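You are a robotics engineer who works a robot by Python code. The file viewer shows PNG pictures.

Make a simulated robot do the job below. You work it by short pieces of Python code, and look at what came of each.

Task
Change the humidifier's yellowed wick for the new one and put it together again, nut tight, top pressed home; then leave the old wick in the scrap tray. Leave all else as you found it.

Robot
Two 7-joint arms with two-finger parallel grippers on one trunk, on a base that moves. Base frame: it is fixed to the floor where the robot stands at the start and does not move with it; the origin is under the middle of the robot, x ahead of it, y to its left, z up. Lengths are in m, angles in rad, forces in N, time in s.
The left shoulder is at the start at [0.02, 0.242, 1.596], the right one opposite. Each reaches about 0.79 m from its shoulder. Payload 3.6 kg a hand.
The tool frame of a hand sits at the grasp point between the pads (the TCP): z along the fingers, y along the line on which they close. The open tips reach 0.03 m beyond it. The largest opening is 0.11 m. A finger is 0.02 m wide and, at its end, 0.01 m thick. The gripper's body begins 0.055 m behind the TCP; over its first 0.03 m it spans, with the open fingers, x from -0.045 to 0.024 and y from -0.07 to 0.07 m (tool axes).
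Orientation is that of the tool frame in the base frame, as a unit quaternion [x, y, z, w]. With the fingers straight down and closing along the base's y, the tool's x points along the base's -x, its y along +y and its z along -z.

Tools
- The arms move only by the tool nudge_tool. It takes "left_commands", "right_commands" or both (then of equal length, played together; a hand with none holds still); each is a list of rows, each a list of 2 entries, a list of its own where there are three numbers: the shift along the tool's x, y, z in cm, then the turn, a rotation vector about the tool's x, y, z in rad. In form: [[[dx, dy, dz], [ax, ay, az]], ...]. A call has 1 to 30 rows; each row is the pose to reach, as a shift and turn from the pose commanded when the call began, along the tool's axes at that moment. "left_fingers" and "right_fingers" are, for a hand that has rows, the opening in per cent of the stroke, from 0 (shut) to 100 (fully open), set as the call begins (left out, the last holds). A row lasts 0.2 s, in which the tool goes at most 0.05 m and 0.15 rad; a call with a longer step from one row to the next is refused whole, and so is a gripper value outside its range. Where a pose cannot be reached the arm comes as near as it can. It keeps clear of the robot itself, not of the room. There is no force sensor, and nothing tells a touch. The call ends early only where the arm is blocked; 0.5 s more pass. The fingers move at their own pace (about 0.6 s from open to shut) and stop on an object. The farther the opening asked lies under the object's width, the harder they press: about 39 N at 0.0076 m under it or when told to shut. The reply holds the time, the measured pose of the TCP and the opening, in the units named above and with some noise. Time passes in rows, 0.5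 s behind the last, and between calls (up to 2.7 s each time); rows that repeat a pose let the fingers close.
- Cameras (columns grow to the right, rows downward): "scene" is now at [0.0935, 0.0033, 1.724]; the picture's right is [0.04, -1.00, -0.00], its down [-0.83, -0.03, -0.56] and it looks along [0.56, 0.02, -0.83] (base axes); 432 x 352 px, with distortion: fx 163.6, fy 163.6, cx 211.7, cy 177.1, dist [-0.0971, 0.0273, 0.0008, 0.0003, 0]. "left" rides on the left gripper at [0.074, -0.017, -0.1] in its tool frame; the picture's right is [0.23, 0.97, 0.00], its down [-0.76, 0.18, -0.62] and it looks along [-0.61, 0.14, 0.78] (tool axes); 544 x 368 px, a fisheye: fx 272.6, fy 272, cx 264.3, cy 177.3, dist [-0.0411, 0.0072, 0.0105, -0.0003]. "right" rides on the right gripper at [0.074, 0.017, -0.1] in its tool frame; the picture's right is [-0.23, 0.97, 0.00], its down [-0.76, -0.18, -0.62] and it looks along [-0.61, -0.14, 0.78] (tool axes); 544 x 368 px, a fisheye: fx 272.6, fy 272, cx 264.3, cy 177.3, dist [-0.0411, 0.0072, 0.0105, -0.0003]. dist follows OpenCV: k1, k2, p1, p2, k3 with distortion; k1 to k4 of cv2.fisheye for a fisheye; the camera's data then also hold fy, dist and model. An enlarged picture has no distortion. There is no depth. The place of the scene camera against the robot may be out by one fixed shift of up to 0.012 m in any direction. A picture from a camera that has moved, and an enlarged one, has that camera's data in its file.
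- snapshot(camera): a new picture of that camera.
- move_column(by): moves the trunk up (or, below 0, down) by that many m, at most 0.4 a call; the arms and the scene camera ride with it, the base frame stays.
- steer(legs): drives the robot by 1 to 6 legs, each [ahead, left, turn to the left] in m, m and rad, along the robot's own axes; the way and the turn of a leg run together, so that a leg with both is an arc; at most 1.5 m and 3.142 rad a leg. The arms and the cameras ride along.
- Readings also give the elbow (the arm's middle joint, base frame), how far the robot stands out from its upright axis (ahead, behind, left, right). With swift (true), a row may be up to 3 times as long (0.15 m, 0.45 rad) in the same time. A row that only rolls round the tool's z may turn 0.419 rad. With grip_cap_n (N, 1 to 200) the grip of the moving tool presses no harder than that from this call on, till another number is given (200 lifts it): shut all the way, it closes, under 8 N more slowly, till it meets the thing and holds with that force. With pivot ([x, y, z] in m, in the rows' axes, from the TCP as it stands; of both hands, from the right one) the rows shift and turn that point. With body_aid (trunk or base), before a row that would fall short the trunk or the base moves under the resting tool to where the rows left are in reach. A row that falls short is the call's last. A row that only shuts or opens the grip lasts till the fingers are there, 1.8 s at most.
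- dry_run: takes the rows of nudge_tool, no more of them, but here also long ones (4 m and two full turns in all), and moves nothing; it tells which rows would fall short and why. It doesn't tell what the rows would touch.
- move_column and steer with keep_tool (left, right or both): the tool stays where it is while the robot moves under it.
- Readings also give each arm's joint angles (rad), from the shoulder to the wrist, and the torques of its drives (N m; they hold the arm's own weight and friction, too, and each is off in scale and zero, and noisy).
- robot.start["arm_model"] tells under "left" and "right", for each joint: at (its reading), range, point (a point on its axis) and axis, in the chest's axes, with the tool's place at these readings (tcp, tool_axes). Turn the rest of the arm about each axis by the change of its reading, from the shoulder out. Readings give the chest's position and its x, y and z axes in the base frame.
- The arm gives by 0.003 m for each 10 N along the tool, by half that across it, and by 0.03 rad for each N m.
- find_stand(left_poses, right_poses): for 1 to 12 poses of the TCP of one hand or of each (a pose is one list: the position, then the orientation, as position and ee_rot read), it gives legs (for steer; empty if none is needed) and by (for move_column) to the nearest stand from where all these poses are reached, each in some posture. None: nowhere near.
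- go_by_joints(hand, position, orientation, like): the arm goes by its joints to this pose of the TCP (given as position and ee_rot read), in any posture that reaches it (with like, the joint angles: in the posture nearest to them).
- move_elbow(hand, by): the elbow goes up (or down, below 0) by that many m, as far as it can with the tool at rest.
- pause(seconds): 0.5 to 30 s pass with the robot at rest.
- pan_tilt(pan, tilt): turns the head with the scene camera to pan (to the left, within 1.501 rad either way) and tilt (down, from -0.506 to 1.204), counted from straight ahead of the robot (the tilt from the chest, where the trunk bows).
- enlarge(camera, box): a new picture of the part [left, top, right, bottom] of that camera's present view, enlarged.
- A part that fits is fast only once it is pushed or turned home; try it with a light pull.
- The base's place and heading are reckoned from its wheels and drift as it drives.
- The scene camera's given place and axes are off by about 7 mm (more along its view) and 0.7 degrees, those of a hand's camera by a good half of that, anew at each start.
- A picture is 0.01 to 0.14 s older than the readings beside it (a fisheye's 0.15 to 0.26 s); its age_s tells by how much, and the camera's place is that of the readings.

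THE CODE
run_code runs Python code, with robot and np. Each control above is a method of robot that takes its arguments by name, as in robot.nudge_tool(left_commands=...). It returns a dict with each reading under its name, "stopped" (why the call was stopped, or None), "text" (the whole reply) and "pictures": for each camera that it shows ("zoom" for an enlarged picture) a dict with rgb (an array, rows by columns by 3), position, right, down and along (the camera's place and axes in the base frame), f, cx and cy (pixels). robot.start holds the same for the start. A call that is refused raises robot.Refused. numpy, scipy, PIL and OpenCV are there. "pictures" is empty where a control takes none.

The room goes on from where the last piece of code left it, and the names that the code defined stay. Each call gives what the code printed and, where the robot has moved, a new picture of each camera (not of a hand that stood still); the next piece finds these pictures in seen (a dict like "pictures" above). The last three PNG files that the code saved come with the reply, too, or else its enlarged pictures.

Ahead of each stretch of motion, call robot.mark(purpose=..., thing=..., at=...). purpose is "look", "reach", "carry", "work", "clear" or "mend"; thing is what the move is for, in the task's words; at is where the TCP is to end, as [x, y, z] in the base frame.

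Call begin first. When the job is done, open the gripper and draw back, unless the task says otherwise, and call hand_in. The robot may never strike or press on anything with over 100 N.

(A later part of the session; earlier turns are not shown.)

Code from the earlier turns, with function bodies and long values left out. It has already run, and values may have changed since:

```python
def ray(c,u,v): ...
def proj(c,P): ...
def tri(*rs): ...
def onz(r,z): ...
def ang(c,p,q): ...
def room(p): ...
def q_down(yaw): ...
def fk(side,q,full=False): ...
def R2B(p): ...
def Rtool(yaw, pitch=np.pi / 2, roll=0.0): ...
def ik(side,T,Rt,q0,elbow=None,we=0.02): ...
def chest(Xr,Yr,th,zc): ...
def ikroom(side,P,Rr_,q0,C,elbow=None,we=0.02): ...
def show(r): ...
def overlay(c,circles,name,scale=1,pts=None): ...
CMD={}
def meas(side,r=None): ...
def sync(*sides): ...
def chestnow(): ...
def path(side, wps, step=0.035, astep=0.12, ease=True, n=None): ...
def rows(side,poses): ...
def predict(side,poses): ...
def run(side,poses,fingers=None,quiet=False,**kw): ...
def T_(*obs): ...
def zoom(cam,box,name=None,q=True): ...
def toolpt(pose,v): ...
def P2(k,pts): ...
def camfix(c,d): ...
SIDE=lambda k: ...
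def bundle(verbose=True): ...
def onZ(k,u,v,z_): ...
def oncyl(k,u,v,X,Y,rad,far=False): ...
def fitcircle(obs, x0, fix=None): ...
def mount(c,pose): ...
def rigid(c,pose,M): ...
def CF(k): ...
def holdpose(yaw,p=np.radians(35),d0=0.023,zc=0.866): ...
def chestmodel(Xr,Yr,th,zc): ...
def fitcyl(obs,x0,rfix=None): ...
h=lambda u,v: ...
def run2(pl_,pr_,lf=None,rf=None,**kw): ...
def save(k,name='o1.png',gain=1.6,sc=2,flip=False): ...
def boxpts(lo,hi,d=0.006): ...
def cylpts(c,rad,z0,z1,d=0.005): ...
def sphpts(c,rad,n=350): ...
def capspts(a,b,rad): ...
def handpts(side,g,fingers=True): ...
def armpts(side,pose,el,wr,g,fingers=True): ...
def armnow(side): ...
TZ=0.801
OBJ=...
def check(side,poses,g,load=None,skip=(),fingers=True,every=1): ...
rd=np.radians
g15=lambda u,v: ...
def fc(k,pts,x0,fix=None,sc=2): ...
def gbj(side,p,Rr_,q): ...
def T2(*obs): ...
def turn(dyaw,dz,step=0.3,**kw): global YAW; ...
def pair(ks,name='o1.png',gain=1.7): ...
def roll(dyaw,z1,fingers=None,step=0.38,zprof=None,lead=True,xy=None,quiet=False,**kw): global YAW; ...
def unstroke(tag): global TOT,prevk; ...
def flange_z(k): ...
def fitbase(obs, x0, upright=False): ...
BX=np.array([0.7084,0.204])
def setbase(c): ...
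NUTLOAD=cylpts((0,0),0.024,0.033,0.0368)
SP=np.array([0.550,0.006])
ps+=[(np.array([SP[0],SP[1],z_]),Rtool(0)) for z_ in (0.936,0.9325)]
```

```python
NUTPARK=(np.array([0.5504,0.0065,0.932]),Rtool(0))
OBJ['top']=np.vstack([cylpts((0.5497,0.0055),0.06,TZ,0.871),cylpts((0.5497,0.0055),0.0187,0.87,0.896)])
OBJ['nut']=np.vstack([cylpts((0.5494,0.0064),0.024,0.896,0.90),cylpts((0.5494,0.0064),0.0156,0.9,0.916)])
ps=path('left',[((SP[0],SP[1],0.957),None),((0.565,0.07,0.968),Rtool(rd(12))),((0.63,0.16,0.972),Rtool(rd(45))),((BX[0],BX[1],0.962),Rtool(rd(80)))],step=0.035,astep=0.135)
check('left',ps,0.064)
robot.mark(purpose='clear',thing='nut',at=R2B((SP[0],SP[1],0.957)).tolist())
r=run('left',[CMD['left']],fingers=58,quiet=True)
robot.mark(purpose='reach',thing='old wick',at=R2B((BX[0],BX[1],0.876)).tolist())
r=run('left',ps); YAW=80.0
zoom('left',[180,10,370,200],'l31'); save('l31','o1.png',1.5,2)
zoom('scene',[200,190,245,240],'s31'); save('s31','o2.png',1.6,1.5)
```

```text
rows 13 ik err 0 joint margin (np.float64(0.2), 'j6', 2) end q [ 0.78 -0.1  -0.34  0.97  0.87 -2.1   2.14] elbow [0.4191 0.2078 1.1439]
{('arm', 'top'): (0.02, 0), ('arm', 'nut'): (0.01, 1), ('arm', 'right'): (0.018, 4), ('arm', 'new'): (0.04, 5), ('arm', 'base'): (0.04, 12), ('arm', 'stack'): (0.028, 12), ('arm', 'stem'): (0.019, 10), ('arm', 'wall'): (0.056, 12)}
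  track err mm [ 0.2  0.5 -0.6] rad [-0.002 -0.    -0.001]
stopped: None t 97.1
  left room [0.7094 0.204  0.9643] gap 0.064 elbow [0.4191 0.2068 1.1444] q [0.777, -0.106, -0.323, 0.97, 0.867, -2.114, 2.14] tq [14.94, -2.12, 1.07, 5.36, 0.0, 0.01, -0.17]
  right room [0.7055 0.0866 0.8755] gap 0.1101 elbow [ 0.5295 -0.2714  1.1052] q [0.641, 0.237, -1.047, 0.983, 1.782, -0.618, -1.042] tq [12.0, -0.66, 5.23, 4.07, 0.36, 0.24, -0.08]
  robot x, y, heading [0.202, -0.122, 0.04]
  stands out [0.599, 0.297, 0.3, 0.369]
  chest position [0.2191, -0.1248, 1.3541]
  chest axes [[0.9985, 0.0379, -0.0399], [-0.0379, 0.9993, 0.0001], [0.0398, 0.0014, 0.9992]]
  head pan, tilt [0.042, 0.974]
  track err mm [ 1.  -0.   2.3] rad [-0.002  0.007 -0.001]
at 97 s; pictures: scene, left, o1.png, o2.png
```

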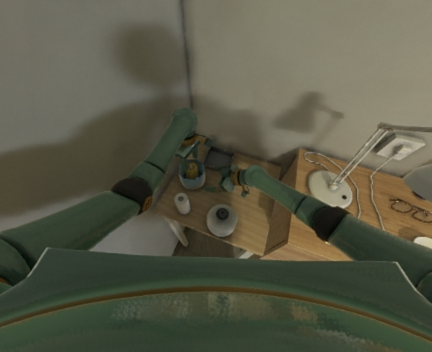

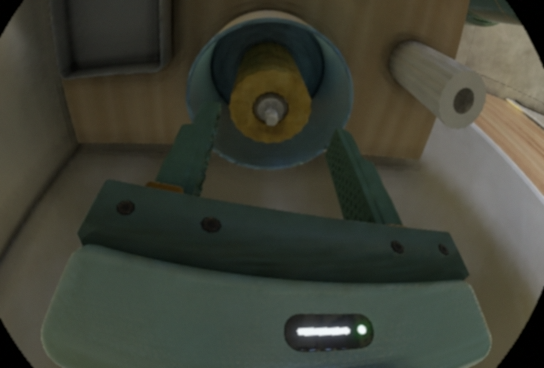

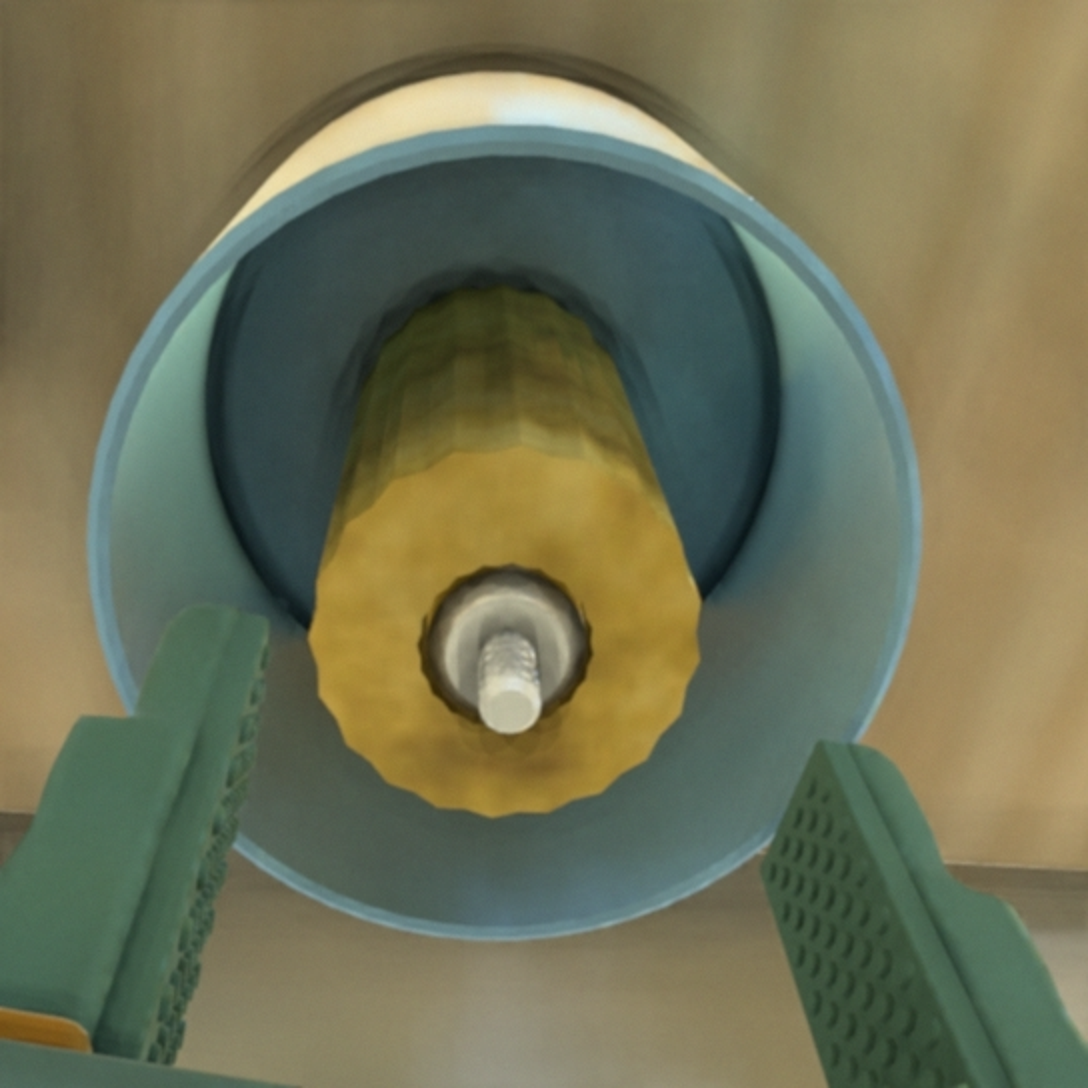

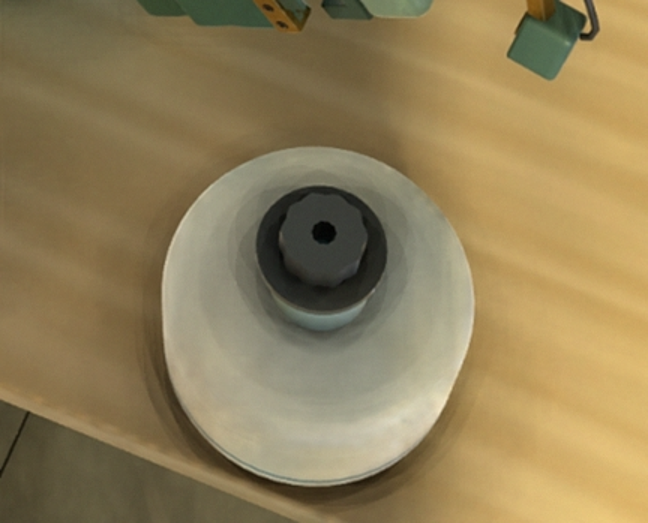

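```python
rimf=fc('l31',[(87,530),(922,530),(510,125),(500,940),(210,250),(760,203),(855,742),(235,850)],[0.71,0.2,0.89,0.0596],{2:0.8924}); print(rimf)
wf=fc('l31',[(309,638),(702,605),(522,444),(497,817),(390,483),(645,762),(383,780),(650,492)],[0.71,0.2,0.904,0.0265],{2:0.904}); print(wf)
print(onZ('l31',*h(510,711),0.9225), fc('l31',[(419,645),(592,640),(508,565),(450,588),(570,592)],[0.71,0.2,0.904,0.0115],{2:0.904}),meas('left')[0])
c_=wf[0][:2]
ps=path('left',[((c_[0],c_[1],0.876),None)],step=0.025)
check('left',ps,0.064,skip=('base',))
r=run('left',ps)
r=run('left',[CMD['left']],fingers=0,grip_cap_n=22)
zoom('left',[180,40,370,220],'l32'); save('l32','o1.png',1.5,1.5)
```

```text
(array([0.7116, 0.2046, 0.8924, 0.06  ]), array([ 0. ,  0.2, -0.1, -0. , -0.2,  0.2, -0.3,  0.2]))
(array([0.7114, 0.2046, 0.904 , 0.0276]), array([ 0. , -0.3, -0.1, -0.1, -0.2, -0. ,  0.2,  0.5]))
[0.7115 0.2048 0.9225] (array([0.7115, 0.205 , 0.904 , 0.0121]), array([ 0.1, -0. ,  0.1, -0.2, -0. ])) [0.7094 0.204  0.9643]
rows 5 ik err 0 joint margin (np.float64(0.28), 'j2', 4) end q [ 0.89 -0.13 -0.46  0.47  0.73 -1.55  1.87] elbow [0.441  0.2019 1.1692]
{('arm', 'stack'): (0.002, 4), ('arm', 'stem'): (0.009, 4), ('arm', 'wall'): (0.056, 4), ('arm', 'right'): (0.038, 4), ('arm', 'tray'): (0.048, 4), ('arm', 'table'): (0.045, 4)}
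stopped: None t 98.6
  left room [0.7127 0.2061 0.8758] gap 0.064 elbow [0.4419 0.2023 1.17  ] q [0.887, -0.129, -0.45, 0.468, 0.721, -1.557, 1.868] tq [15.69, -1.75, 1.17, 4.91, 0.06, -0.03, -0.07]
  right room [0.7054 0.0867 0.8756] gap 0.1101 elbow [ 0.5295 -0.2714  1.1052] q [0.641, 0.237, -1.047, 0.983, 1.782, -0.618, -1.044] tq [11.92, -0.03, 5.38, 3.71, 0.34, 0.29, -0.06]
  robot x, y, heading [0.202, -0.122, 0.04]
  stands out [0.602, 0.297, 0.302, 0.369]
  chest position [0.219, -0.1247, 1.3542]
  chest axes [[0.9985, 0.0379, -0.0397], [-0.0379, 0.9993, 0.0001], [0.0397, 0.0014, 0.9992]]
  head pan, tilt [0.042, 0.974]
  track err mm [ 1.3  1.5 -0.2] rad [-0.002  0.004 -0.002]
stopped: None t 99.5
  left room [0.7099 0.2058 0.8767] gap 0.0521 elbow [0.4375 0.2058 1.1615] q [0.869, -0.124, -0.449, 0.503, 0.721, -1.576, 1.878] tq [16.33, -2.58, 1.31, 5.2, 0.05, 0.26, -0.05]
  right room [0.7053 0.0868 0.8756] gap 0.1101 elbow [ 0.5295 -0.2714  1.1052] q [0.641, 0.237, -1.047, 0.983, 1.782, -0.618, -1.044] tq [12.11, 0.08, 4.83, 3.82, 0.33, 0.32, -0.03]
  robot x, y, heading [0.202, -0.122, 0.04]
  stands out [0.6, 0.297, 0.301, 0.369]
  chest position [0.219, -0.1247, 1.3542]
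  chest axes [[0.9985, 0.0379, -0.0397], [-0.0379, 0.9993, 0.0001], [0.0397, 0.0014, 0.9992]]
  head pan, tilt [0.042, 0.974]
  track err mm [-1.5  1.2  0.7] rad [-0.     0.003 -0.005]
at 100 s; pictures: scene, left, o1.png
```

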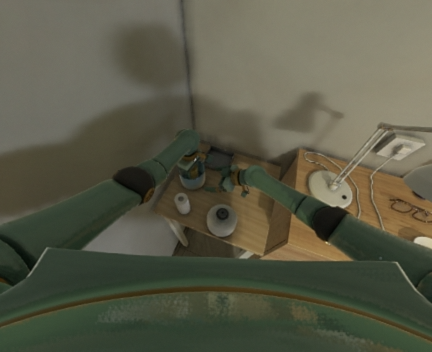

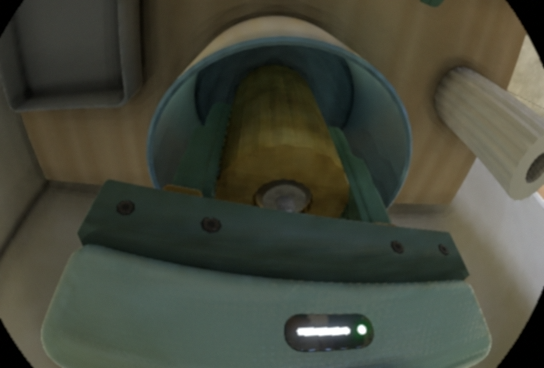

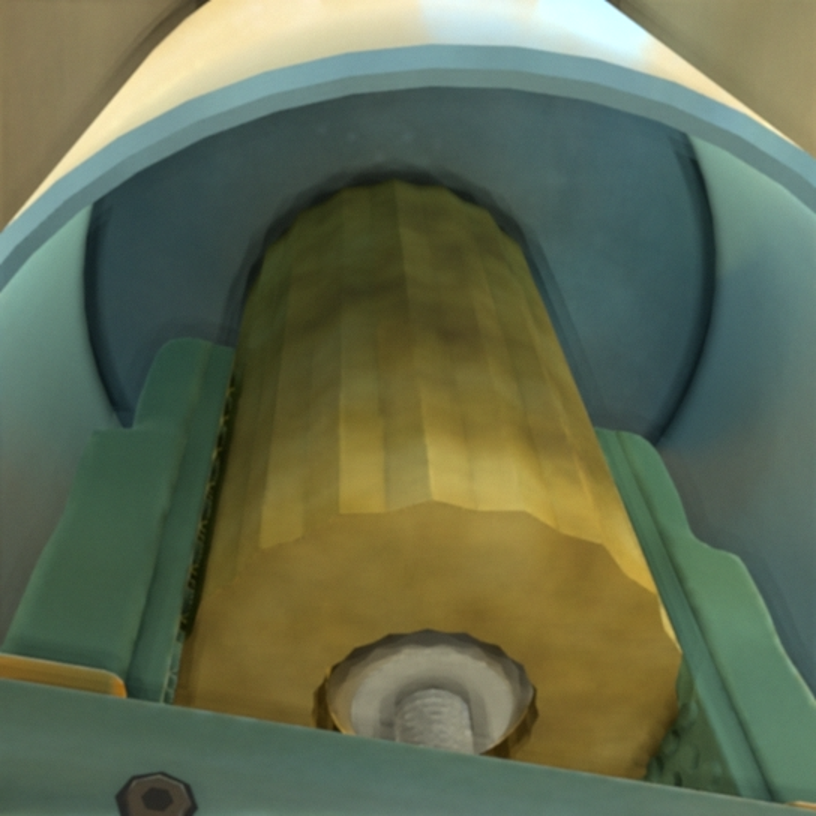

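```python
robot.mark(purpose='mend',thing='humidifier base',at=R2B((0.711,0.169,0.876)).tolist())
ps=path('left',[((0.711,0.166,0.876),None)],n=6)+[(np.array([0.711,0.169,0.876]),CMD['left'][1])]
r=run('left',ps)
zoom('left',[140,10,420,220],'l33'); save('l33','o1.png',1.5,1.5)
zoom('right',[130,25,410,250],'r33'); save('r33','o2.png',1.6,1.5)
```

```text
stopped: None t 101.4
  left room [0.7117 0.1693 0.8763] gap 0.0519 elbow [0.4397 0.182  1.1628] q [0.855, -0.182, -0.461, 0.513, 0.689, -1.583, 1.943] tq [15.12, -3.04, 1.48, 4.8, 0.13, -0.04, -0.04]
  right room [0.7054 0.0867 0.8756] gap 0.1101 elbow [ 0.5295 -0.2714  1.1052] q [0.641, 0.237, -1.047, 0.983, 1.782, -0.618, -1.044] tq [12.05, 0.36, 5.02, 3.74, 0.31, 0.3, 0.04]
  robot x, y, heading [0.202, -0.122, 0.04]
  stands out [0.589, 0.297, 0.304, 0.369]
  chest position [0.219, -0.1247, 1.3541]
  chest axes [[0.9985, 0.0377, -0.0398], [-0.0377, 0.9993, 0.0], [0.0397, 0.0015, 0.9992]]
  head pan, tilt [0.042, 0.974]
  track err mm [0.7 0.3 0.3] rad [ 0.     0.    -0.005]
at 101 s; pictures: scene, left, o1.png, o2.png
```

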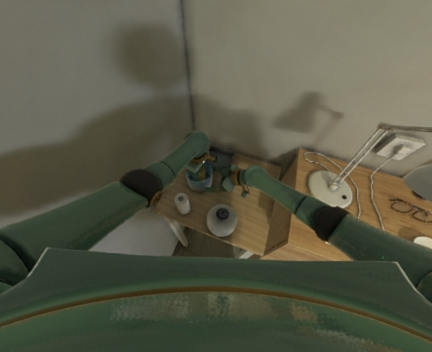

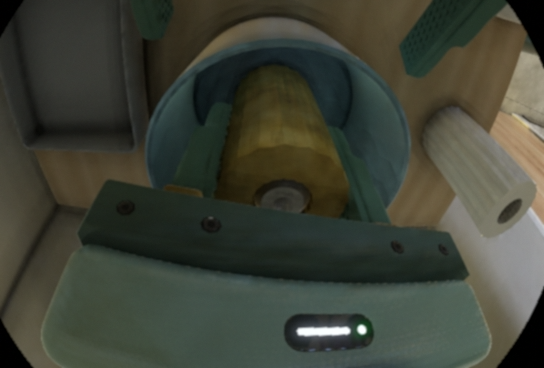

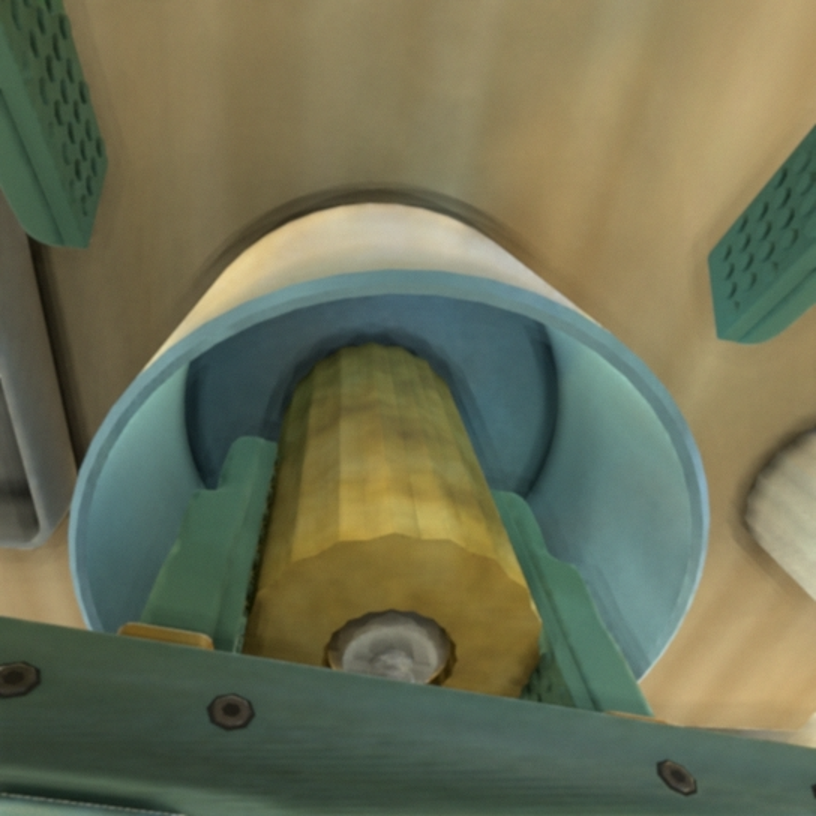

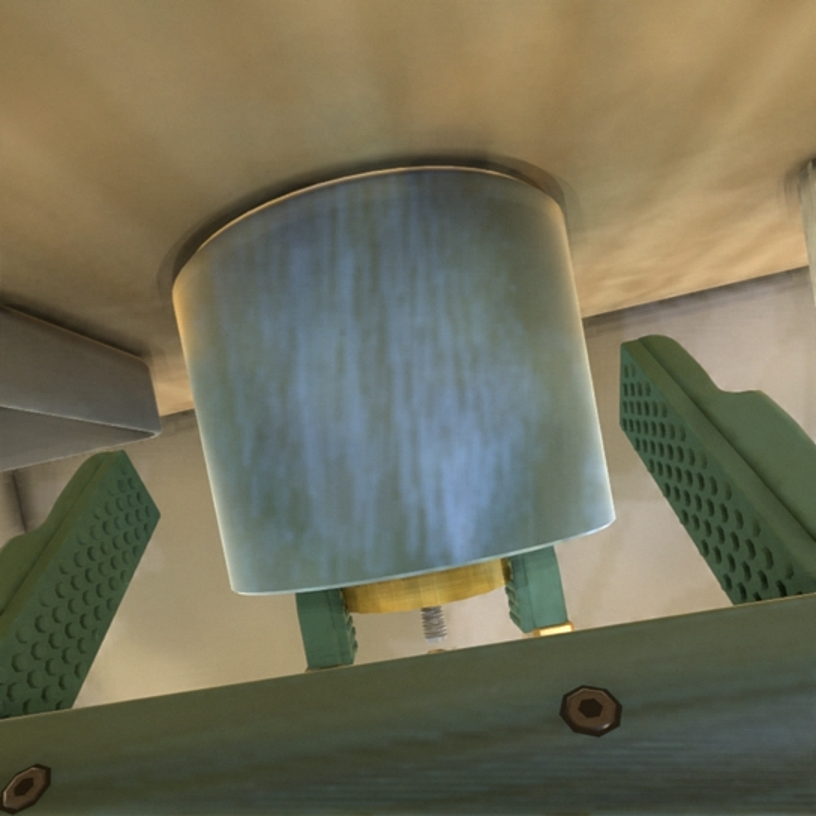

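```python
BX=np.array([0.7115,0.169]); setbase(BX); del OBJ['stack']; OBJ['post']=cylpts(BX,0.01,0.8,0.903)
t=np.linspace(0,2*np.pi,40,endpoint=False)
WLOAD=np.vstack([np.stack([0.0272*np.cos(t),0.0272*np.sin(t),z_+0*t],1) for z_ in np.arange(-0.028,0.0721,0.005)])
OW=np.array([0.533,0.108]); Ry=CMD['left'][1]
ps=path('left',[((0.711,0.169,1.008),None)],step=0.03)
C0=CMD['left']; CMD['left']=ps[-1]
psb=path('left',[((0.63,0.145,1.0),Rtool(rd(85))),((0.56,0.112,0.955),Rtool(rd(90))),((OW[0]+0.003,OW[1],0.915),None),((OW[0],OW[1],0.882),None)],step=0.03)
CMD['left']=C0
ps=ps+psb+[(np.array([OW[0],OW[1],z_]),Rtool(rd(90))) for z_ in (0.876,0.8725)]
check('left',ps,0.052,WLOAD)
```

```text
rows 18 ik err 0 joint margin (np.float64(0.05), 'j2', 9) end q [ 0.1  -0.1  -0.44  1.62  0.67 -2.14  2.44] elbow [0.2467 0.1472 1.0468]
{('arm', 'base'): (0.0, 1), ('arm', 'tray'): (0.055, 0), ('arm', 'stem'): (0.016, 0), ('arm', 'post'): (0.016, 2), ('arm', 'right'): (0.018, 0), ('arm', 'table'): (0.041, 17), ('load', 'base'): (0.001, 1), ('load', 'tray'): (0.059, 0), ('load', 'stem'): (0.011, 7), ('load', 'post'): (0.017, 3), ('load', 'right'): (0.032, 10), ('load', 'table'): (-0.001, 17), ('load', 'new'): (0.008, 11), ('arm', 'new'): (0.027, 17), ('load', 'top'): (0.016, 13), ('load', 'nut'): (0.051, 13), ('arm', 'top'): (0.033, 14), ('arm', 'nut'): (0.042, 17)}
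at 101 s; pictures: none, as the robot has not moved
```

```python
OBJ['base']=np.vstack([np.stack([BX[0]+0.0585*np.cos(t),BX[1]+0.0585*np.sin(t),z_+0*t],1) for z_ in np.arange(0.802,0.893,0.005)])
ps=path('left',[((0.711,0.169,1.008),None)],step=0.027)
C0=CMD['left']; CMD['left']=ps[-1]
psb=path('left',[((0.635,0.13,0.995),Rtool(rd(82))),((0.565,0.106,0.955),Rtool(rd(87))),((OW[0]+0.003,OW[1],0.915),Rtool(rd(90))),((OW[0],OW[1],0.882),None)],step=0.03)
CMD['left']=C0
ps=ps+psb+[(np.array([OW[0],OW[1],z_]),Rtool(rd(90))) for z_ in (0.876,0.8725)]
check('left',ps,0.052,WLOAD)
robot.mark(purpose='carry',thing='old wick',at=R2B(ps[-1][0]).tolist())
r=run('left',ps); YAW=90.0
zoom('right',[130,25,410,250],'r34'); zoom('right',[400,20,520,190],'r34b'); zoom('scene',[165,150,245,240],'s34')
save('r34','o1.png',1.6,1.5); save('r34b','o2.png',1.6,1.5); save('s34','o3.png',1.5,2)
```

```text
rows 19 ik err 0 joint margin (np.float64(0.06), 'j2', 10) end q [ 0.1  -0.1  -0.44  1.62  0.68 -2.14  2.44] elbow [0.2467 0.1473 1.0468]
{('arm', 'base'): (0.015, 0), ('arm', 'tray'): (0.054, 0), ('arm', 'stem'): (0.014, 0), ('arm', 'post'): (0.016, 2), ('arm', 'right'): (0.017, 0), ('arm', 'table'): (0.041, 18), ('load', 'base'): (0.027, 10), ('load', 'tray'): (0.059, 1), ('load', 'stem'): (0.009, 8), ('load', 'post'): (0.017, 4), ('load', 'right'): (0.022, 11), ('load', 'table'): (-0.001, 18), ('load', 'new'): (0.016, 13), ('arm', 'new'): (0.027, 18), ('load', 'top'): (0.014, 13), ('load', 'nut'): (0.049, 13), ('arm', 'top'): (0.033, 15), ('arm', 'nut'): (0.042, 18)}
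stopped: None t 105.8
  left room [0.5325 0.1079 0.8719] gap 0.0519 elbow [0.256  0.1863 1.0472] q [0.173, 0.024, -0.593, 1.627, 0.836, -2.138, 2.595] tq [7.49, -3.17, 1.16, 5.44, 0.0, 0.04, -0.1]
  right room [0.7054 0.0866 0.8756] gap 0.1101 elbow [ 0.5282 -0.2754  1.1068] q [0.641, 0.236, -1.045, 0.979, 1.785, -0.62, -1.047] tq [12.09, 0.17, 5.14, 3.65, 0.37, 0.29, -0.05]
  robot x, y, heading [0.202, -0.122, 0.04]
  stands out [0.571, 0.297, 0.307, 0.369]
  chest position [0.2205, -0.1238, 1.3553]
  chest axes [[0.9985, 0.0379, -0.0395], [-0.0379, 0.9993, 0.0], [0.0395, 0.0014, 0.9992]]
  head pan, tilt [0.042, 0.974]
  track err mm [-0.5 -0.1 -0.6] rad [ 0.     0.    -0.004]
at 106 s; pictures: scene, left, o1.png, o2.png, o3.png
```

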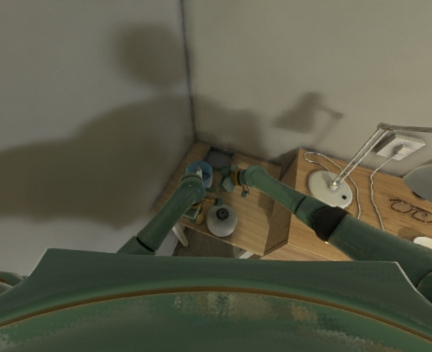

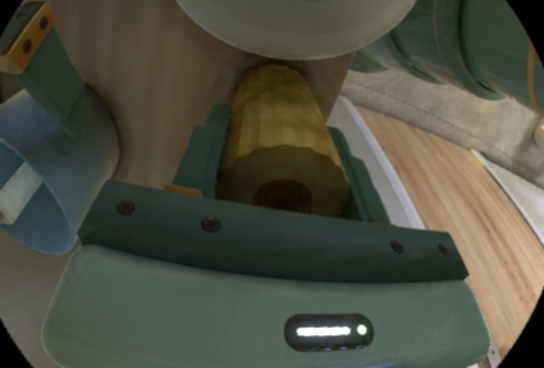

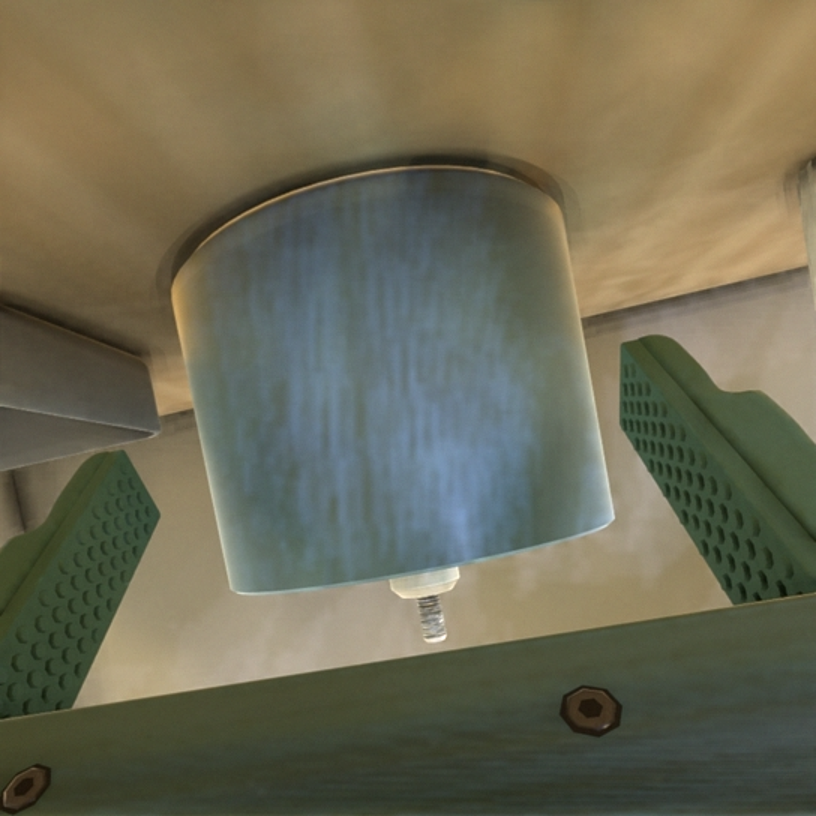

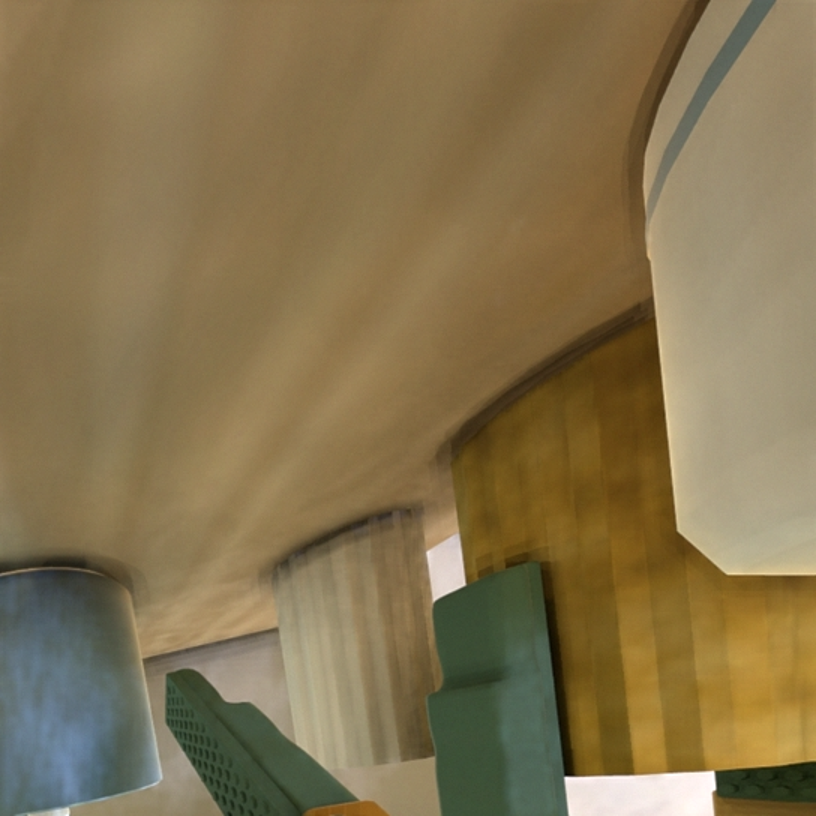

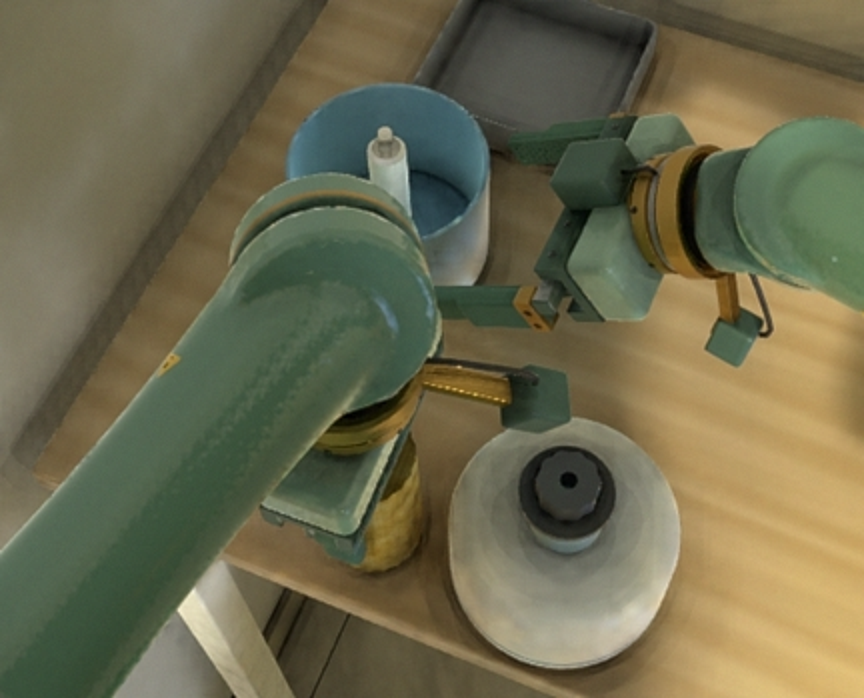

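```python
print('old wick bottom',oncyl('l33',*g15(372,345),0.7117,0.1693,0.027), 'now',oncyl('r34b',*g15(560,375),0.5325,0.108,0.027),'new',oncyl('r34b',*g15(350,538),0.554,0.177,0.027))
OBJ['old']=cylpts(OW,0.0275,TZ,0.901)
NW=np.array([0.554,0.177])
robot.mark(purpose='clear',thing='old wick',at=R2B((OW[0],OW[1],0.943)).tolist())
r=run('left',[(CMD['left'][0]-[0,0,0.0005],CMD['left'][1])],fingers=64,grip_cap_n=200,quiet=True)
ps=path('left',[((OW[0],OW[1],0.938),None),((0.54,0.13,0.948),None),((NW[0],NW[1],0.943),Rtool(rd(85)))],step=0.03)
check('left',ps,0.07)
robot.mark(purpose='reach',thing='new wick',at=R2B((NW[0],NW[1],0.873)).tolist())
r=run('left',ps); YAW=85.0
zoom('left',[180,10,370,200],'l35'); save('l35','o1.png',1.4,2)
```

```text
old wick bottom [0.7136 0.1424 0.807 ] now [0.5538 0.0914 0.8064] new [0.5633 0.1516 0.8074]
  track err mm [-0.4 -0.1 -0.4] rad [ 0.     0.    -0.004]
rows 7 ik err 0 joint margin (np.float64(0.27), 'j6', 3) end q [ 0.23 -0.02 -0.34  1.77  1.07 -2.54  2.55] elbow [0.2759 0.1889 1.0537]
{('arm', 'new'): (0.015, 6), ('arm', 'top'): (0.034, 0), ('arm', 'nut'): (0.047, 0), ('arm', 'old'): (0.008, 2), ('arm', 'right'): (0.028, 0), ('arm', 'table'): (0.047, 0), ('arm', 'base'): (0.058, 6)}
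stopped: None t 108.3
  left room [0.5531 0.1769 0.9446] gap 0.0698 elbow [0.279  0.1934 1.0561] q [0.236, 0.0, -0.356, 1.772, 1.105, -2.559, 2.578] tq [9.48, -1.73, 1.34, 4.75, 0.02, 0.11, -0.17]
  right room [0.7053 0.0867 0.8756] gap 0.1101 elbow [ 0.5318 -0.2722  1.1072] q [0.641, 0.236, -1.045, 0.981, 1.784, -0.618, -1.045] tq [11.93, -0.17, 5.08, 3.74, 0.31, 0.3, -0.03]
  robot x, y, heading [0.202, -0.122, 0.04]
  stands out [0.571, 0.297, 0.3, 0.369]
  chest position [0.2204, -0.1238, 1.355]
  chest axes [[0.9985, 0.0379, -0.0395], [-0.0379, 0.9993, 0.0], [0.0395, 0.0015, 0.9992]]
  head pan, tilt [0.042, 0.974]
  track err mm [-0.9 -0.1  1.6] rad [-0.002  0.004 -0.003]
at 108 s; pictures: scene, left, o1.png
```

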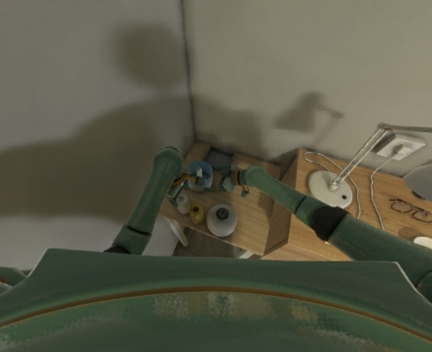

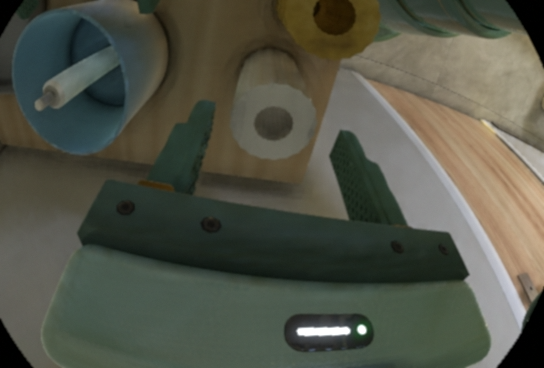

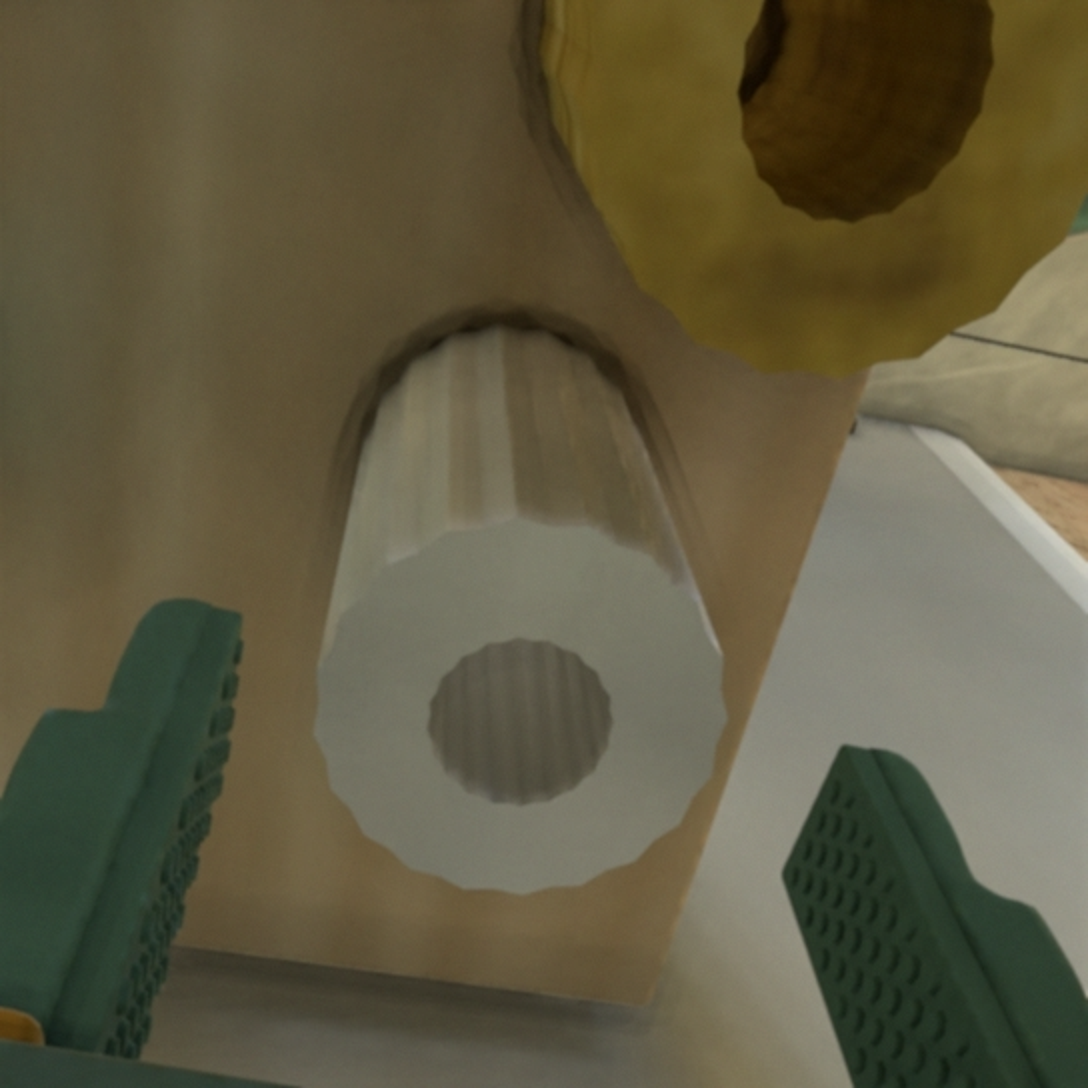

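```python
pts=[(314,735),(727,718),(520,519),(523,895),(390,562),(635,861),(410,866),(650,555)]
print(fc('l35',pts,[0.55,0.18,0.9,0.027],{3:0.0276}))
wf=fc('l35',pts,[0.55,0.18,0.9,0.027],{2:0.899}); print(wf)
print(fc('l35',[(428,722),(613,716),(521,638),(520,806)],[0.55,0.18,0.9,0.012],{2:0.899}))
print(fc('l35',[(503,325),(445,338),(565,338),(410,362),(605,370)],[0.55,0.18,0.8,0.027],{2:0.801,3:0.0276}),meas('left')[0])
print('old',fc('l35',[(738,95),(994,45),(845,222),(760,180),(950,170)],[0.53,0.11,0.9,0.012],{2:0.899}))
```

```text
(array([0.553 , 0.1823, 0.8978, 0.0276]), array([ 0.1, -0. , -0.2,  0.1,  0.1,  0.1, -0.3,  0.1]))
(array([0.5532, 0.1816, 0.899 , 0.0274]), array([ 0.1, -0. , -0.2,  0.1,  0.1,  0.1, -0.3,  0.1]))
(array([0.5532, 0.1817, 0.899 , 0.0123]), array([-0., -0.,  0.,  0.]))
(array([0.5535, 0.181 , 0.801 , 0.0276]), array([ 0. ,  0. ,  0.2, -0.1, -0.2])) [0.5531 0.1769 0.9446]
old (array([0.5308, 0.1079, 0.899 , 0.0124]), array([ 0. , -0.1, -0.2,  0.1,  0.3]))
at 108 s; pictures: none, as the robot has not moved
```

```python
NW=np.array([0.5535,0.1815]); OW=np.array([0.531,0.108]); OBJ['old']=cylpts(OW,0.0276,TZ,0.899); OBJ['new']=cylpts(NW,0.0276,TZ,0.899)
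ps=path('left',[((NW[0],NW[1],0.925),None),((NW[0],NW[1],0.879),None)],step=0.025)
check('left',ps,0.07)
r=run('left',ps,quiet=True)
r=run('left',[CMD['left']],fingers=0,grip_cap_n=22)
zoom('left',[180,40,370,220],'l36'); save('l36','o1.png',1.4,1.5)
GZ=meas('left')[0][2]; del OBJ['new']
WLOAD=np.vstack([np.stack([0.0276*np.cos(t),0.0276*np.sin(t),z_+0*t],1) for z_ in np.arange(-0.02,0.0791,0.0045)])
ps=path('left',[((NW[0]+0.004,NW[1],0.90),None),((0.585,0.18,0.96),None),((0.62,0.175,0.993),Rtool(rd(83))),((0.665,0.171,1.012),None),((BX[0],BX[1],1.011),Rtool(rd(80)))],step=0.03)
check('left',ps,0.052,WLOAD)
```

```text
rows 5 ik err 0 joint margin (np.float64(0.35), 'j6', 0) end q [ 0.24  0.11 -0.48  1.59  0.93 -2.13  2.39] elbow [0.2676 0.2246 1.0547]
{('arm', 'base'): (0.049, 4), ('arm', 'new'): (0.007, 1), ('arm', 'old'): (0.038, 0), ('arm', 'wall'): (0.044, 4), ('arm', 'table'): (0.048, 4), ('arm', 'right'): (0.059, 4)}
  track err mm [ 1.   0.4 -1.1] rad [-0.     0.003 -0.003]
stopped: None t 111.0
  left room [0.554  0.1818 0.878 ] gap 0.0533 elbow [0.2671 0.2235 1.0563] q [0.241, 0.105, -0.464, 1.588, 0.927, -2.14, 2.379] tq [9.41, -1.74, 1.78, 4.8, 0.07, 0.08, -0.15]
  right room [0.7052 0.0868 0.8756] gap 0.1101 elbow [ 0.5318 -0.2722  1.1072] q [0.641, 0.236, -1.045, 0.981, 1.784, -0.618, -1.045] tq [12.23, 0.21, 4.95, 3.97, 0.33, 0.33, -0.01]
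  robot x, y, heading [0.202, -0.122, 0.04]
  stands out [0.571, 0.297, 0.326, 0.369]
  chest position [0.2205, -0.1237, 1.355]
  chest axes [[0.9985, 0.0378, -0.0396], [-0.0379, 0.9993, 0.0], [0.0396, 0.0015, 0.9992]]
  head pan, tilt [0.042, 0.974]
  track err mm [ 0.5  0.3 -1. ] rad [-0.001  0.006 -0.003]
rows 10 ik err 0 joint margin (np.float64(0.16), 'j6', 5) end q [ 0.8  -0.14 -0.39  1.09  1.04 -2.34  2.38] elbow [0.4277 0.1965 1.1511]
{('arm', 'base'): (0.046, 2), ('arm', 'old'): (0.038, 0), ('arm', 'wall'): (0.048, 0), ('arm', 'table'): (0.055, 0), ('load', 'old'): (0.022, 0), ('load', 'table'): (0.006, 0), ('load', 'base'): (0.02, 5), ('load', 'right'): (0.052, 4), ('load', 'stem'): (0.01, 7), ('load', 'post'): (0.028, 7), ('arm', 'stem'): (0.057, 7)}
at 111 s; pictures: scene, left, o1.png
```

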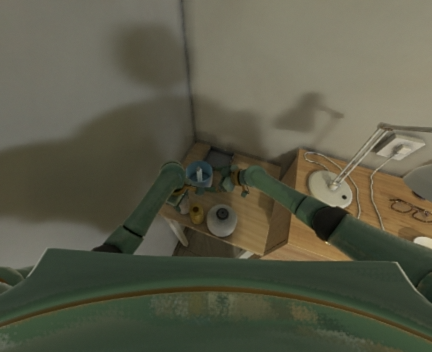

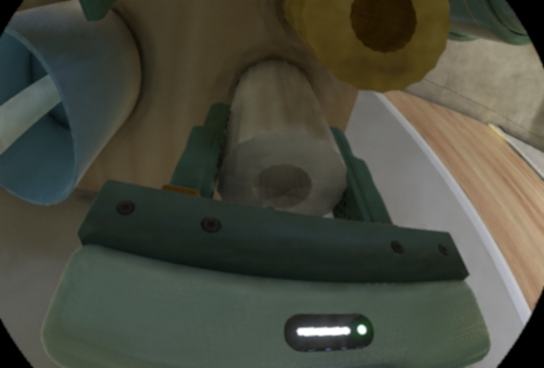

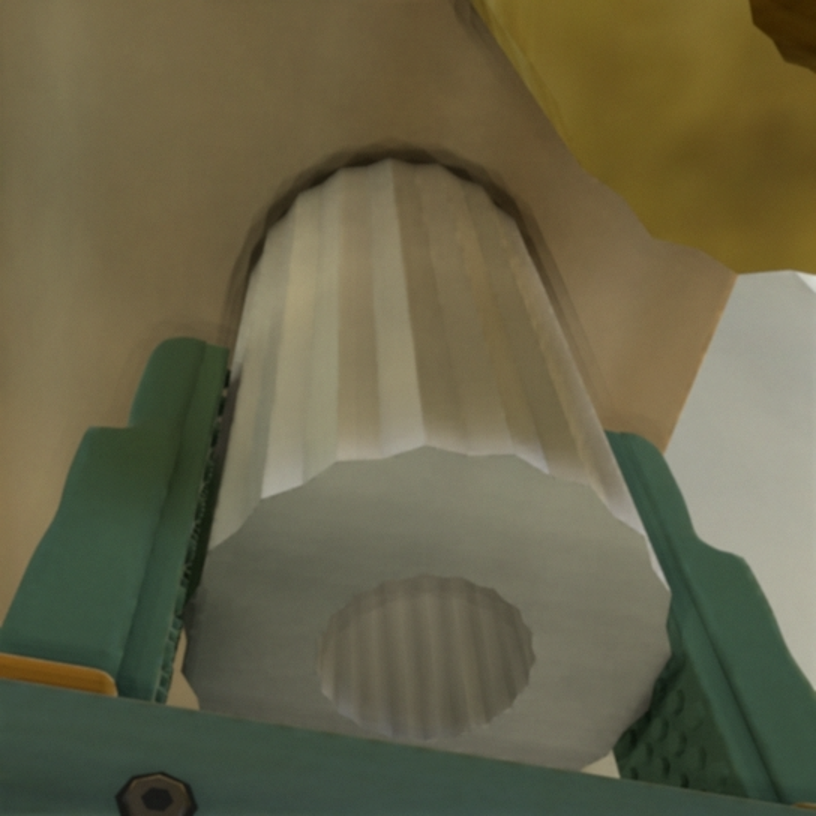

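```python
robot.mark(purpose='carry',thing='new wick',at=R2B((BX[0],BX[1],0.882)).tolist())
r=run('left',ps); YAW=80.0
zoom('right',[240,170,330,230],'r37'); zoom('left',[180,20,370,210],'l37'); zoom('scene',[185,148,215,188],'s37')
save('r37','o1.png',1.5,1.5); save('l37','o2.png',1.4,2); save('s37','o3.png',1.6,2)
```

```text
stopped: None t 113.5
  left room [0.7118 0.1705 1.0111] gap 0.0533 elbow [0.4271 0.1995 1.1515] q [0.813, -0.133, -0.4, 1.077, 1.054, -2.33, 2.374] tq [15.87, -4.01, 1.31, 4.97, 0.11, -0.03, -0.15]
  right room [0.7053 0.0868 0.8756] gap 0.1101 elbow [ 0.5295 -0.2712  1.1088] q [0.639, 0.234, -1.044, 0.977, 1.785, -0.62, -1.049] tq [11.83, -0.37, 5.13, 3.83, 0.35, 0.3, -0.01]
  robot x, y, heading [0.202, -0.122, 0.04]
  stands out [0.591, 0.297, 0.302, 0.368]
  chest position [0.2204, -0.1237, 1.3556]
  chest axes [[0.9985, 0.0379, -0.0394], [-0.0379, 0.9993, 0.0], [0.0393, 0.0015, 0.9992]]
  head pan, tilt [0.042, 0.974]
  track err mm [0.3 1.5 0.1] rad [-0.     0.003 -0.002]
at 113 s; pictures: scene, left, o1.png, o2.png, o3.png
```

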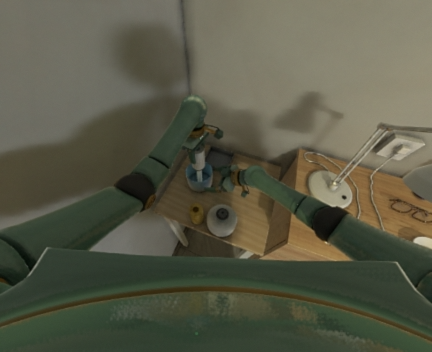

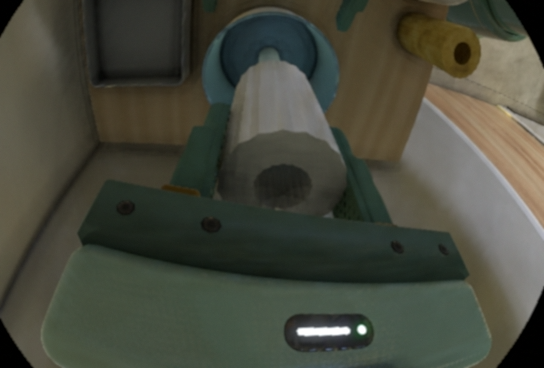

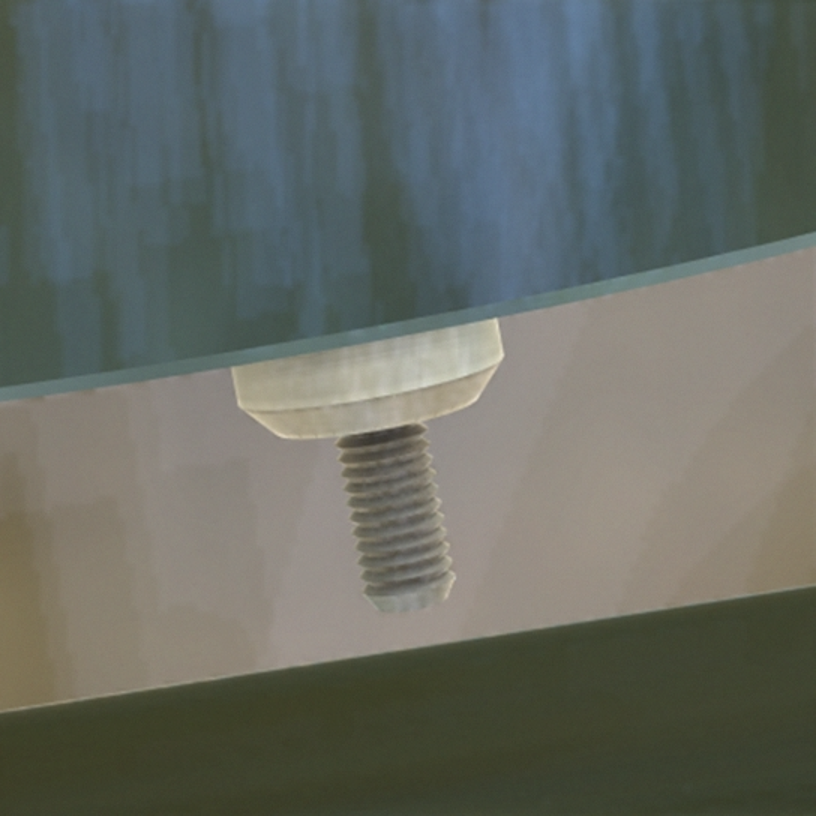

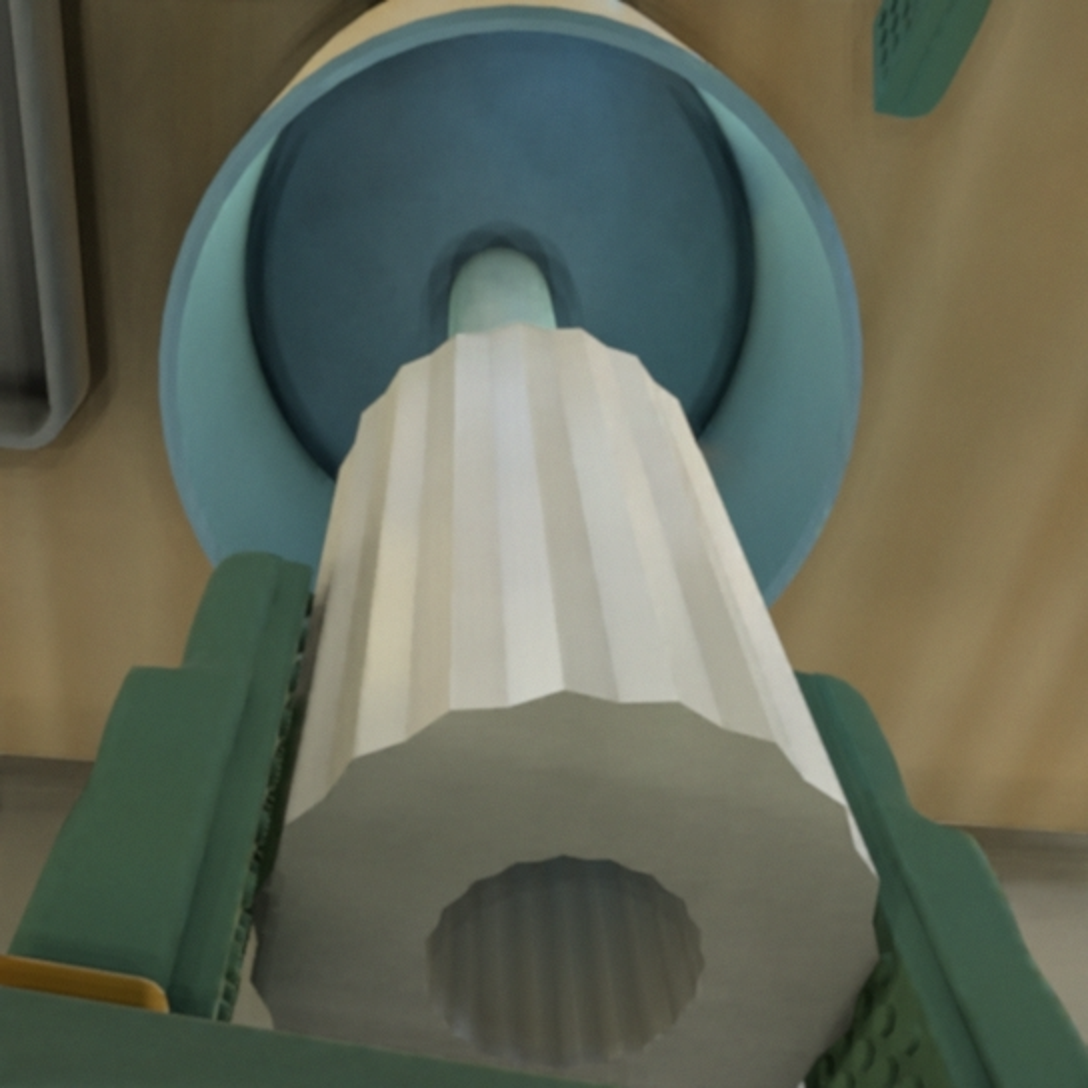

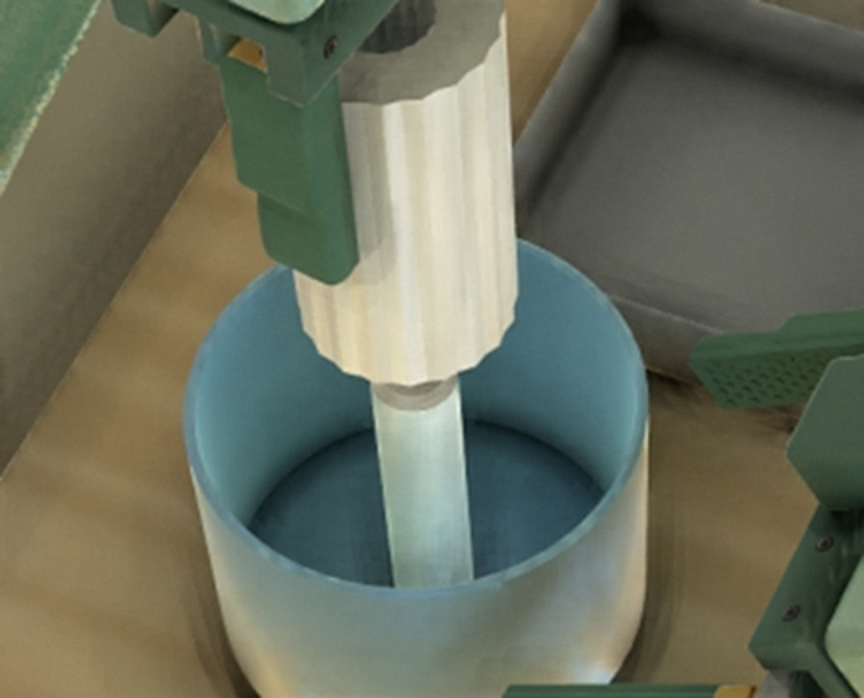

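```python
rimf=fc('l37',[(160,360),(863,360),(515,5),(270,110),(745,85),(215,565),(772,605)],[0.71,0.17,0.89,0.0596],{2:0.8924}); print('rim',rimf)
print('rim r fixed',fc('l37',[(160,360),(863,360),(515,5),(270,110),(745,85),(215,565),(772,605)],[0.71,0.17,0.89,0.0596],{3:0.0598}))
print('post foot',fc('l37',[(500,246),(452,285),(549,285),(468,259),(533,259)],[0.71,0.17,0.806,0.0108],{2:0.806}))
zb=1.0111-(GZ-0.801)
print('wick bottom',zb,fc('l37',[(522,324),(458,335),(582,328),(401,367),(638,355),(363,412),(681,400)],[0.71,0.17,zb,0.0276],{2:zb,3:0.0276}))
print('wick top',fc('l37',[(426,955),(706,955),(567,856),(470,880),(660,880),(480,1050)],[0.71,0.17,zb+0.098,0.0123],{2:zb+0.098}),meas('left')[0])
print('post from right',fitcyl([(CF('r37'),*g15(233,380)),(CF('r37'),*g15(501,335))],[0.71,0.17,0.01],0.0108))
```

```text
rim (array([0.7121, 0.1687, 0.8924, 0.0593]), array([ 0.2, -0.1, -0.2, -0.2,  0.4, -0. , -0.1]))
rim r fixed (array([0.712 , 0.1693, 0.8903, 0.0598]), array([ 0.2, -0.1, -0.3, -0.2,  0.4, -0. , -0.1]))
post foot (array([0.7123, 0.1691, 0.806 , 0.0113]), array([ 0., -0.,  0.,  0., -0.]))
wick bottom 0.9341000000000002 (array([0.7115, 0.169 , 0.9341, 0.0276]), array([-0.3, -0. ,  0.1,  0.1,  0.1,  0. , -0. ]))
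wick top (array([0.7114, 0.1696, 1.0321, 0.0122]), array([-0.2,  0.1, -0.2,  0.4, -0.1,  0. ])) [0.7118 0.1705 1.0111]
post from right (array([0.7083, 0.1598, 0.0108]), array([-0.,  0.]))
at 113 s; pictures: none, as the robot has not moved
```

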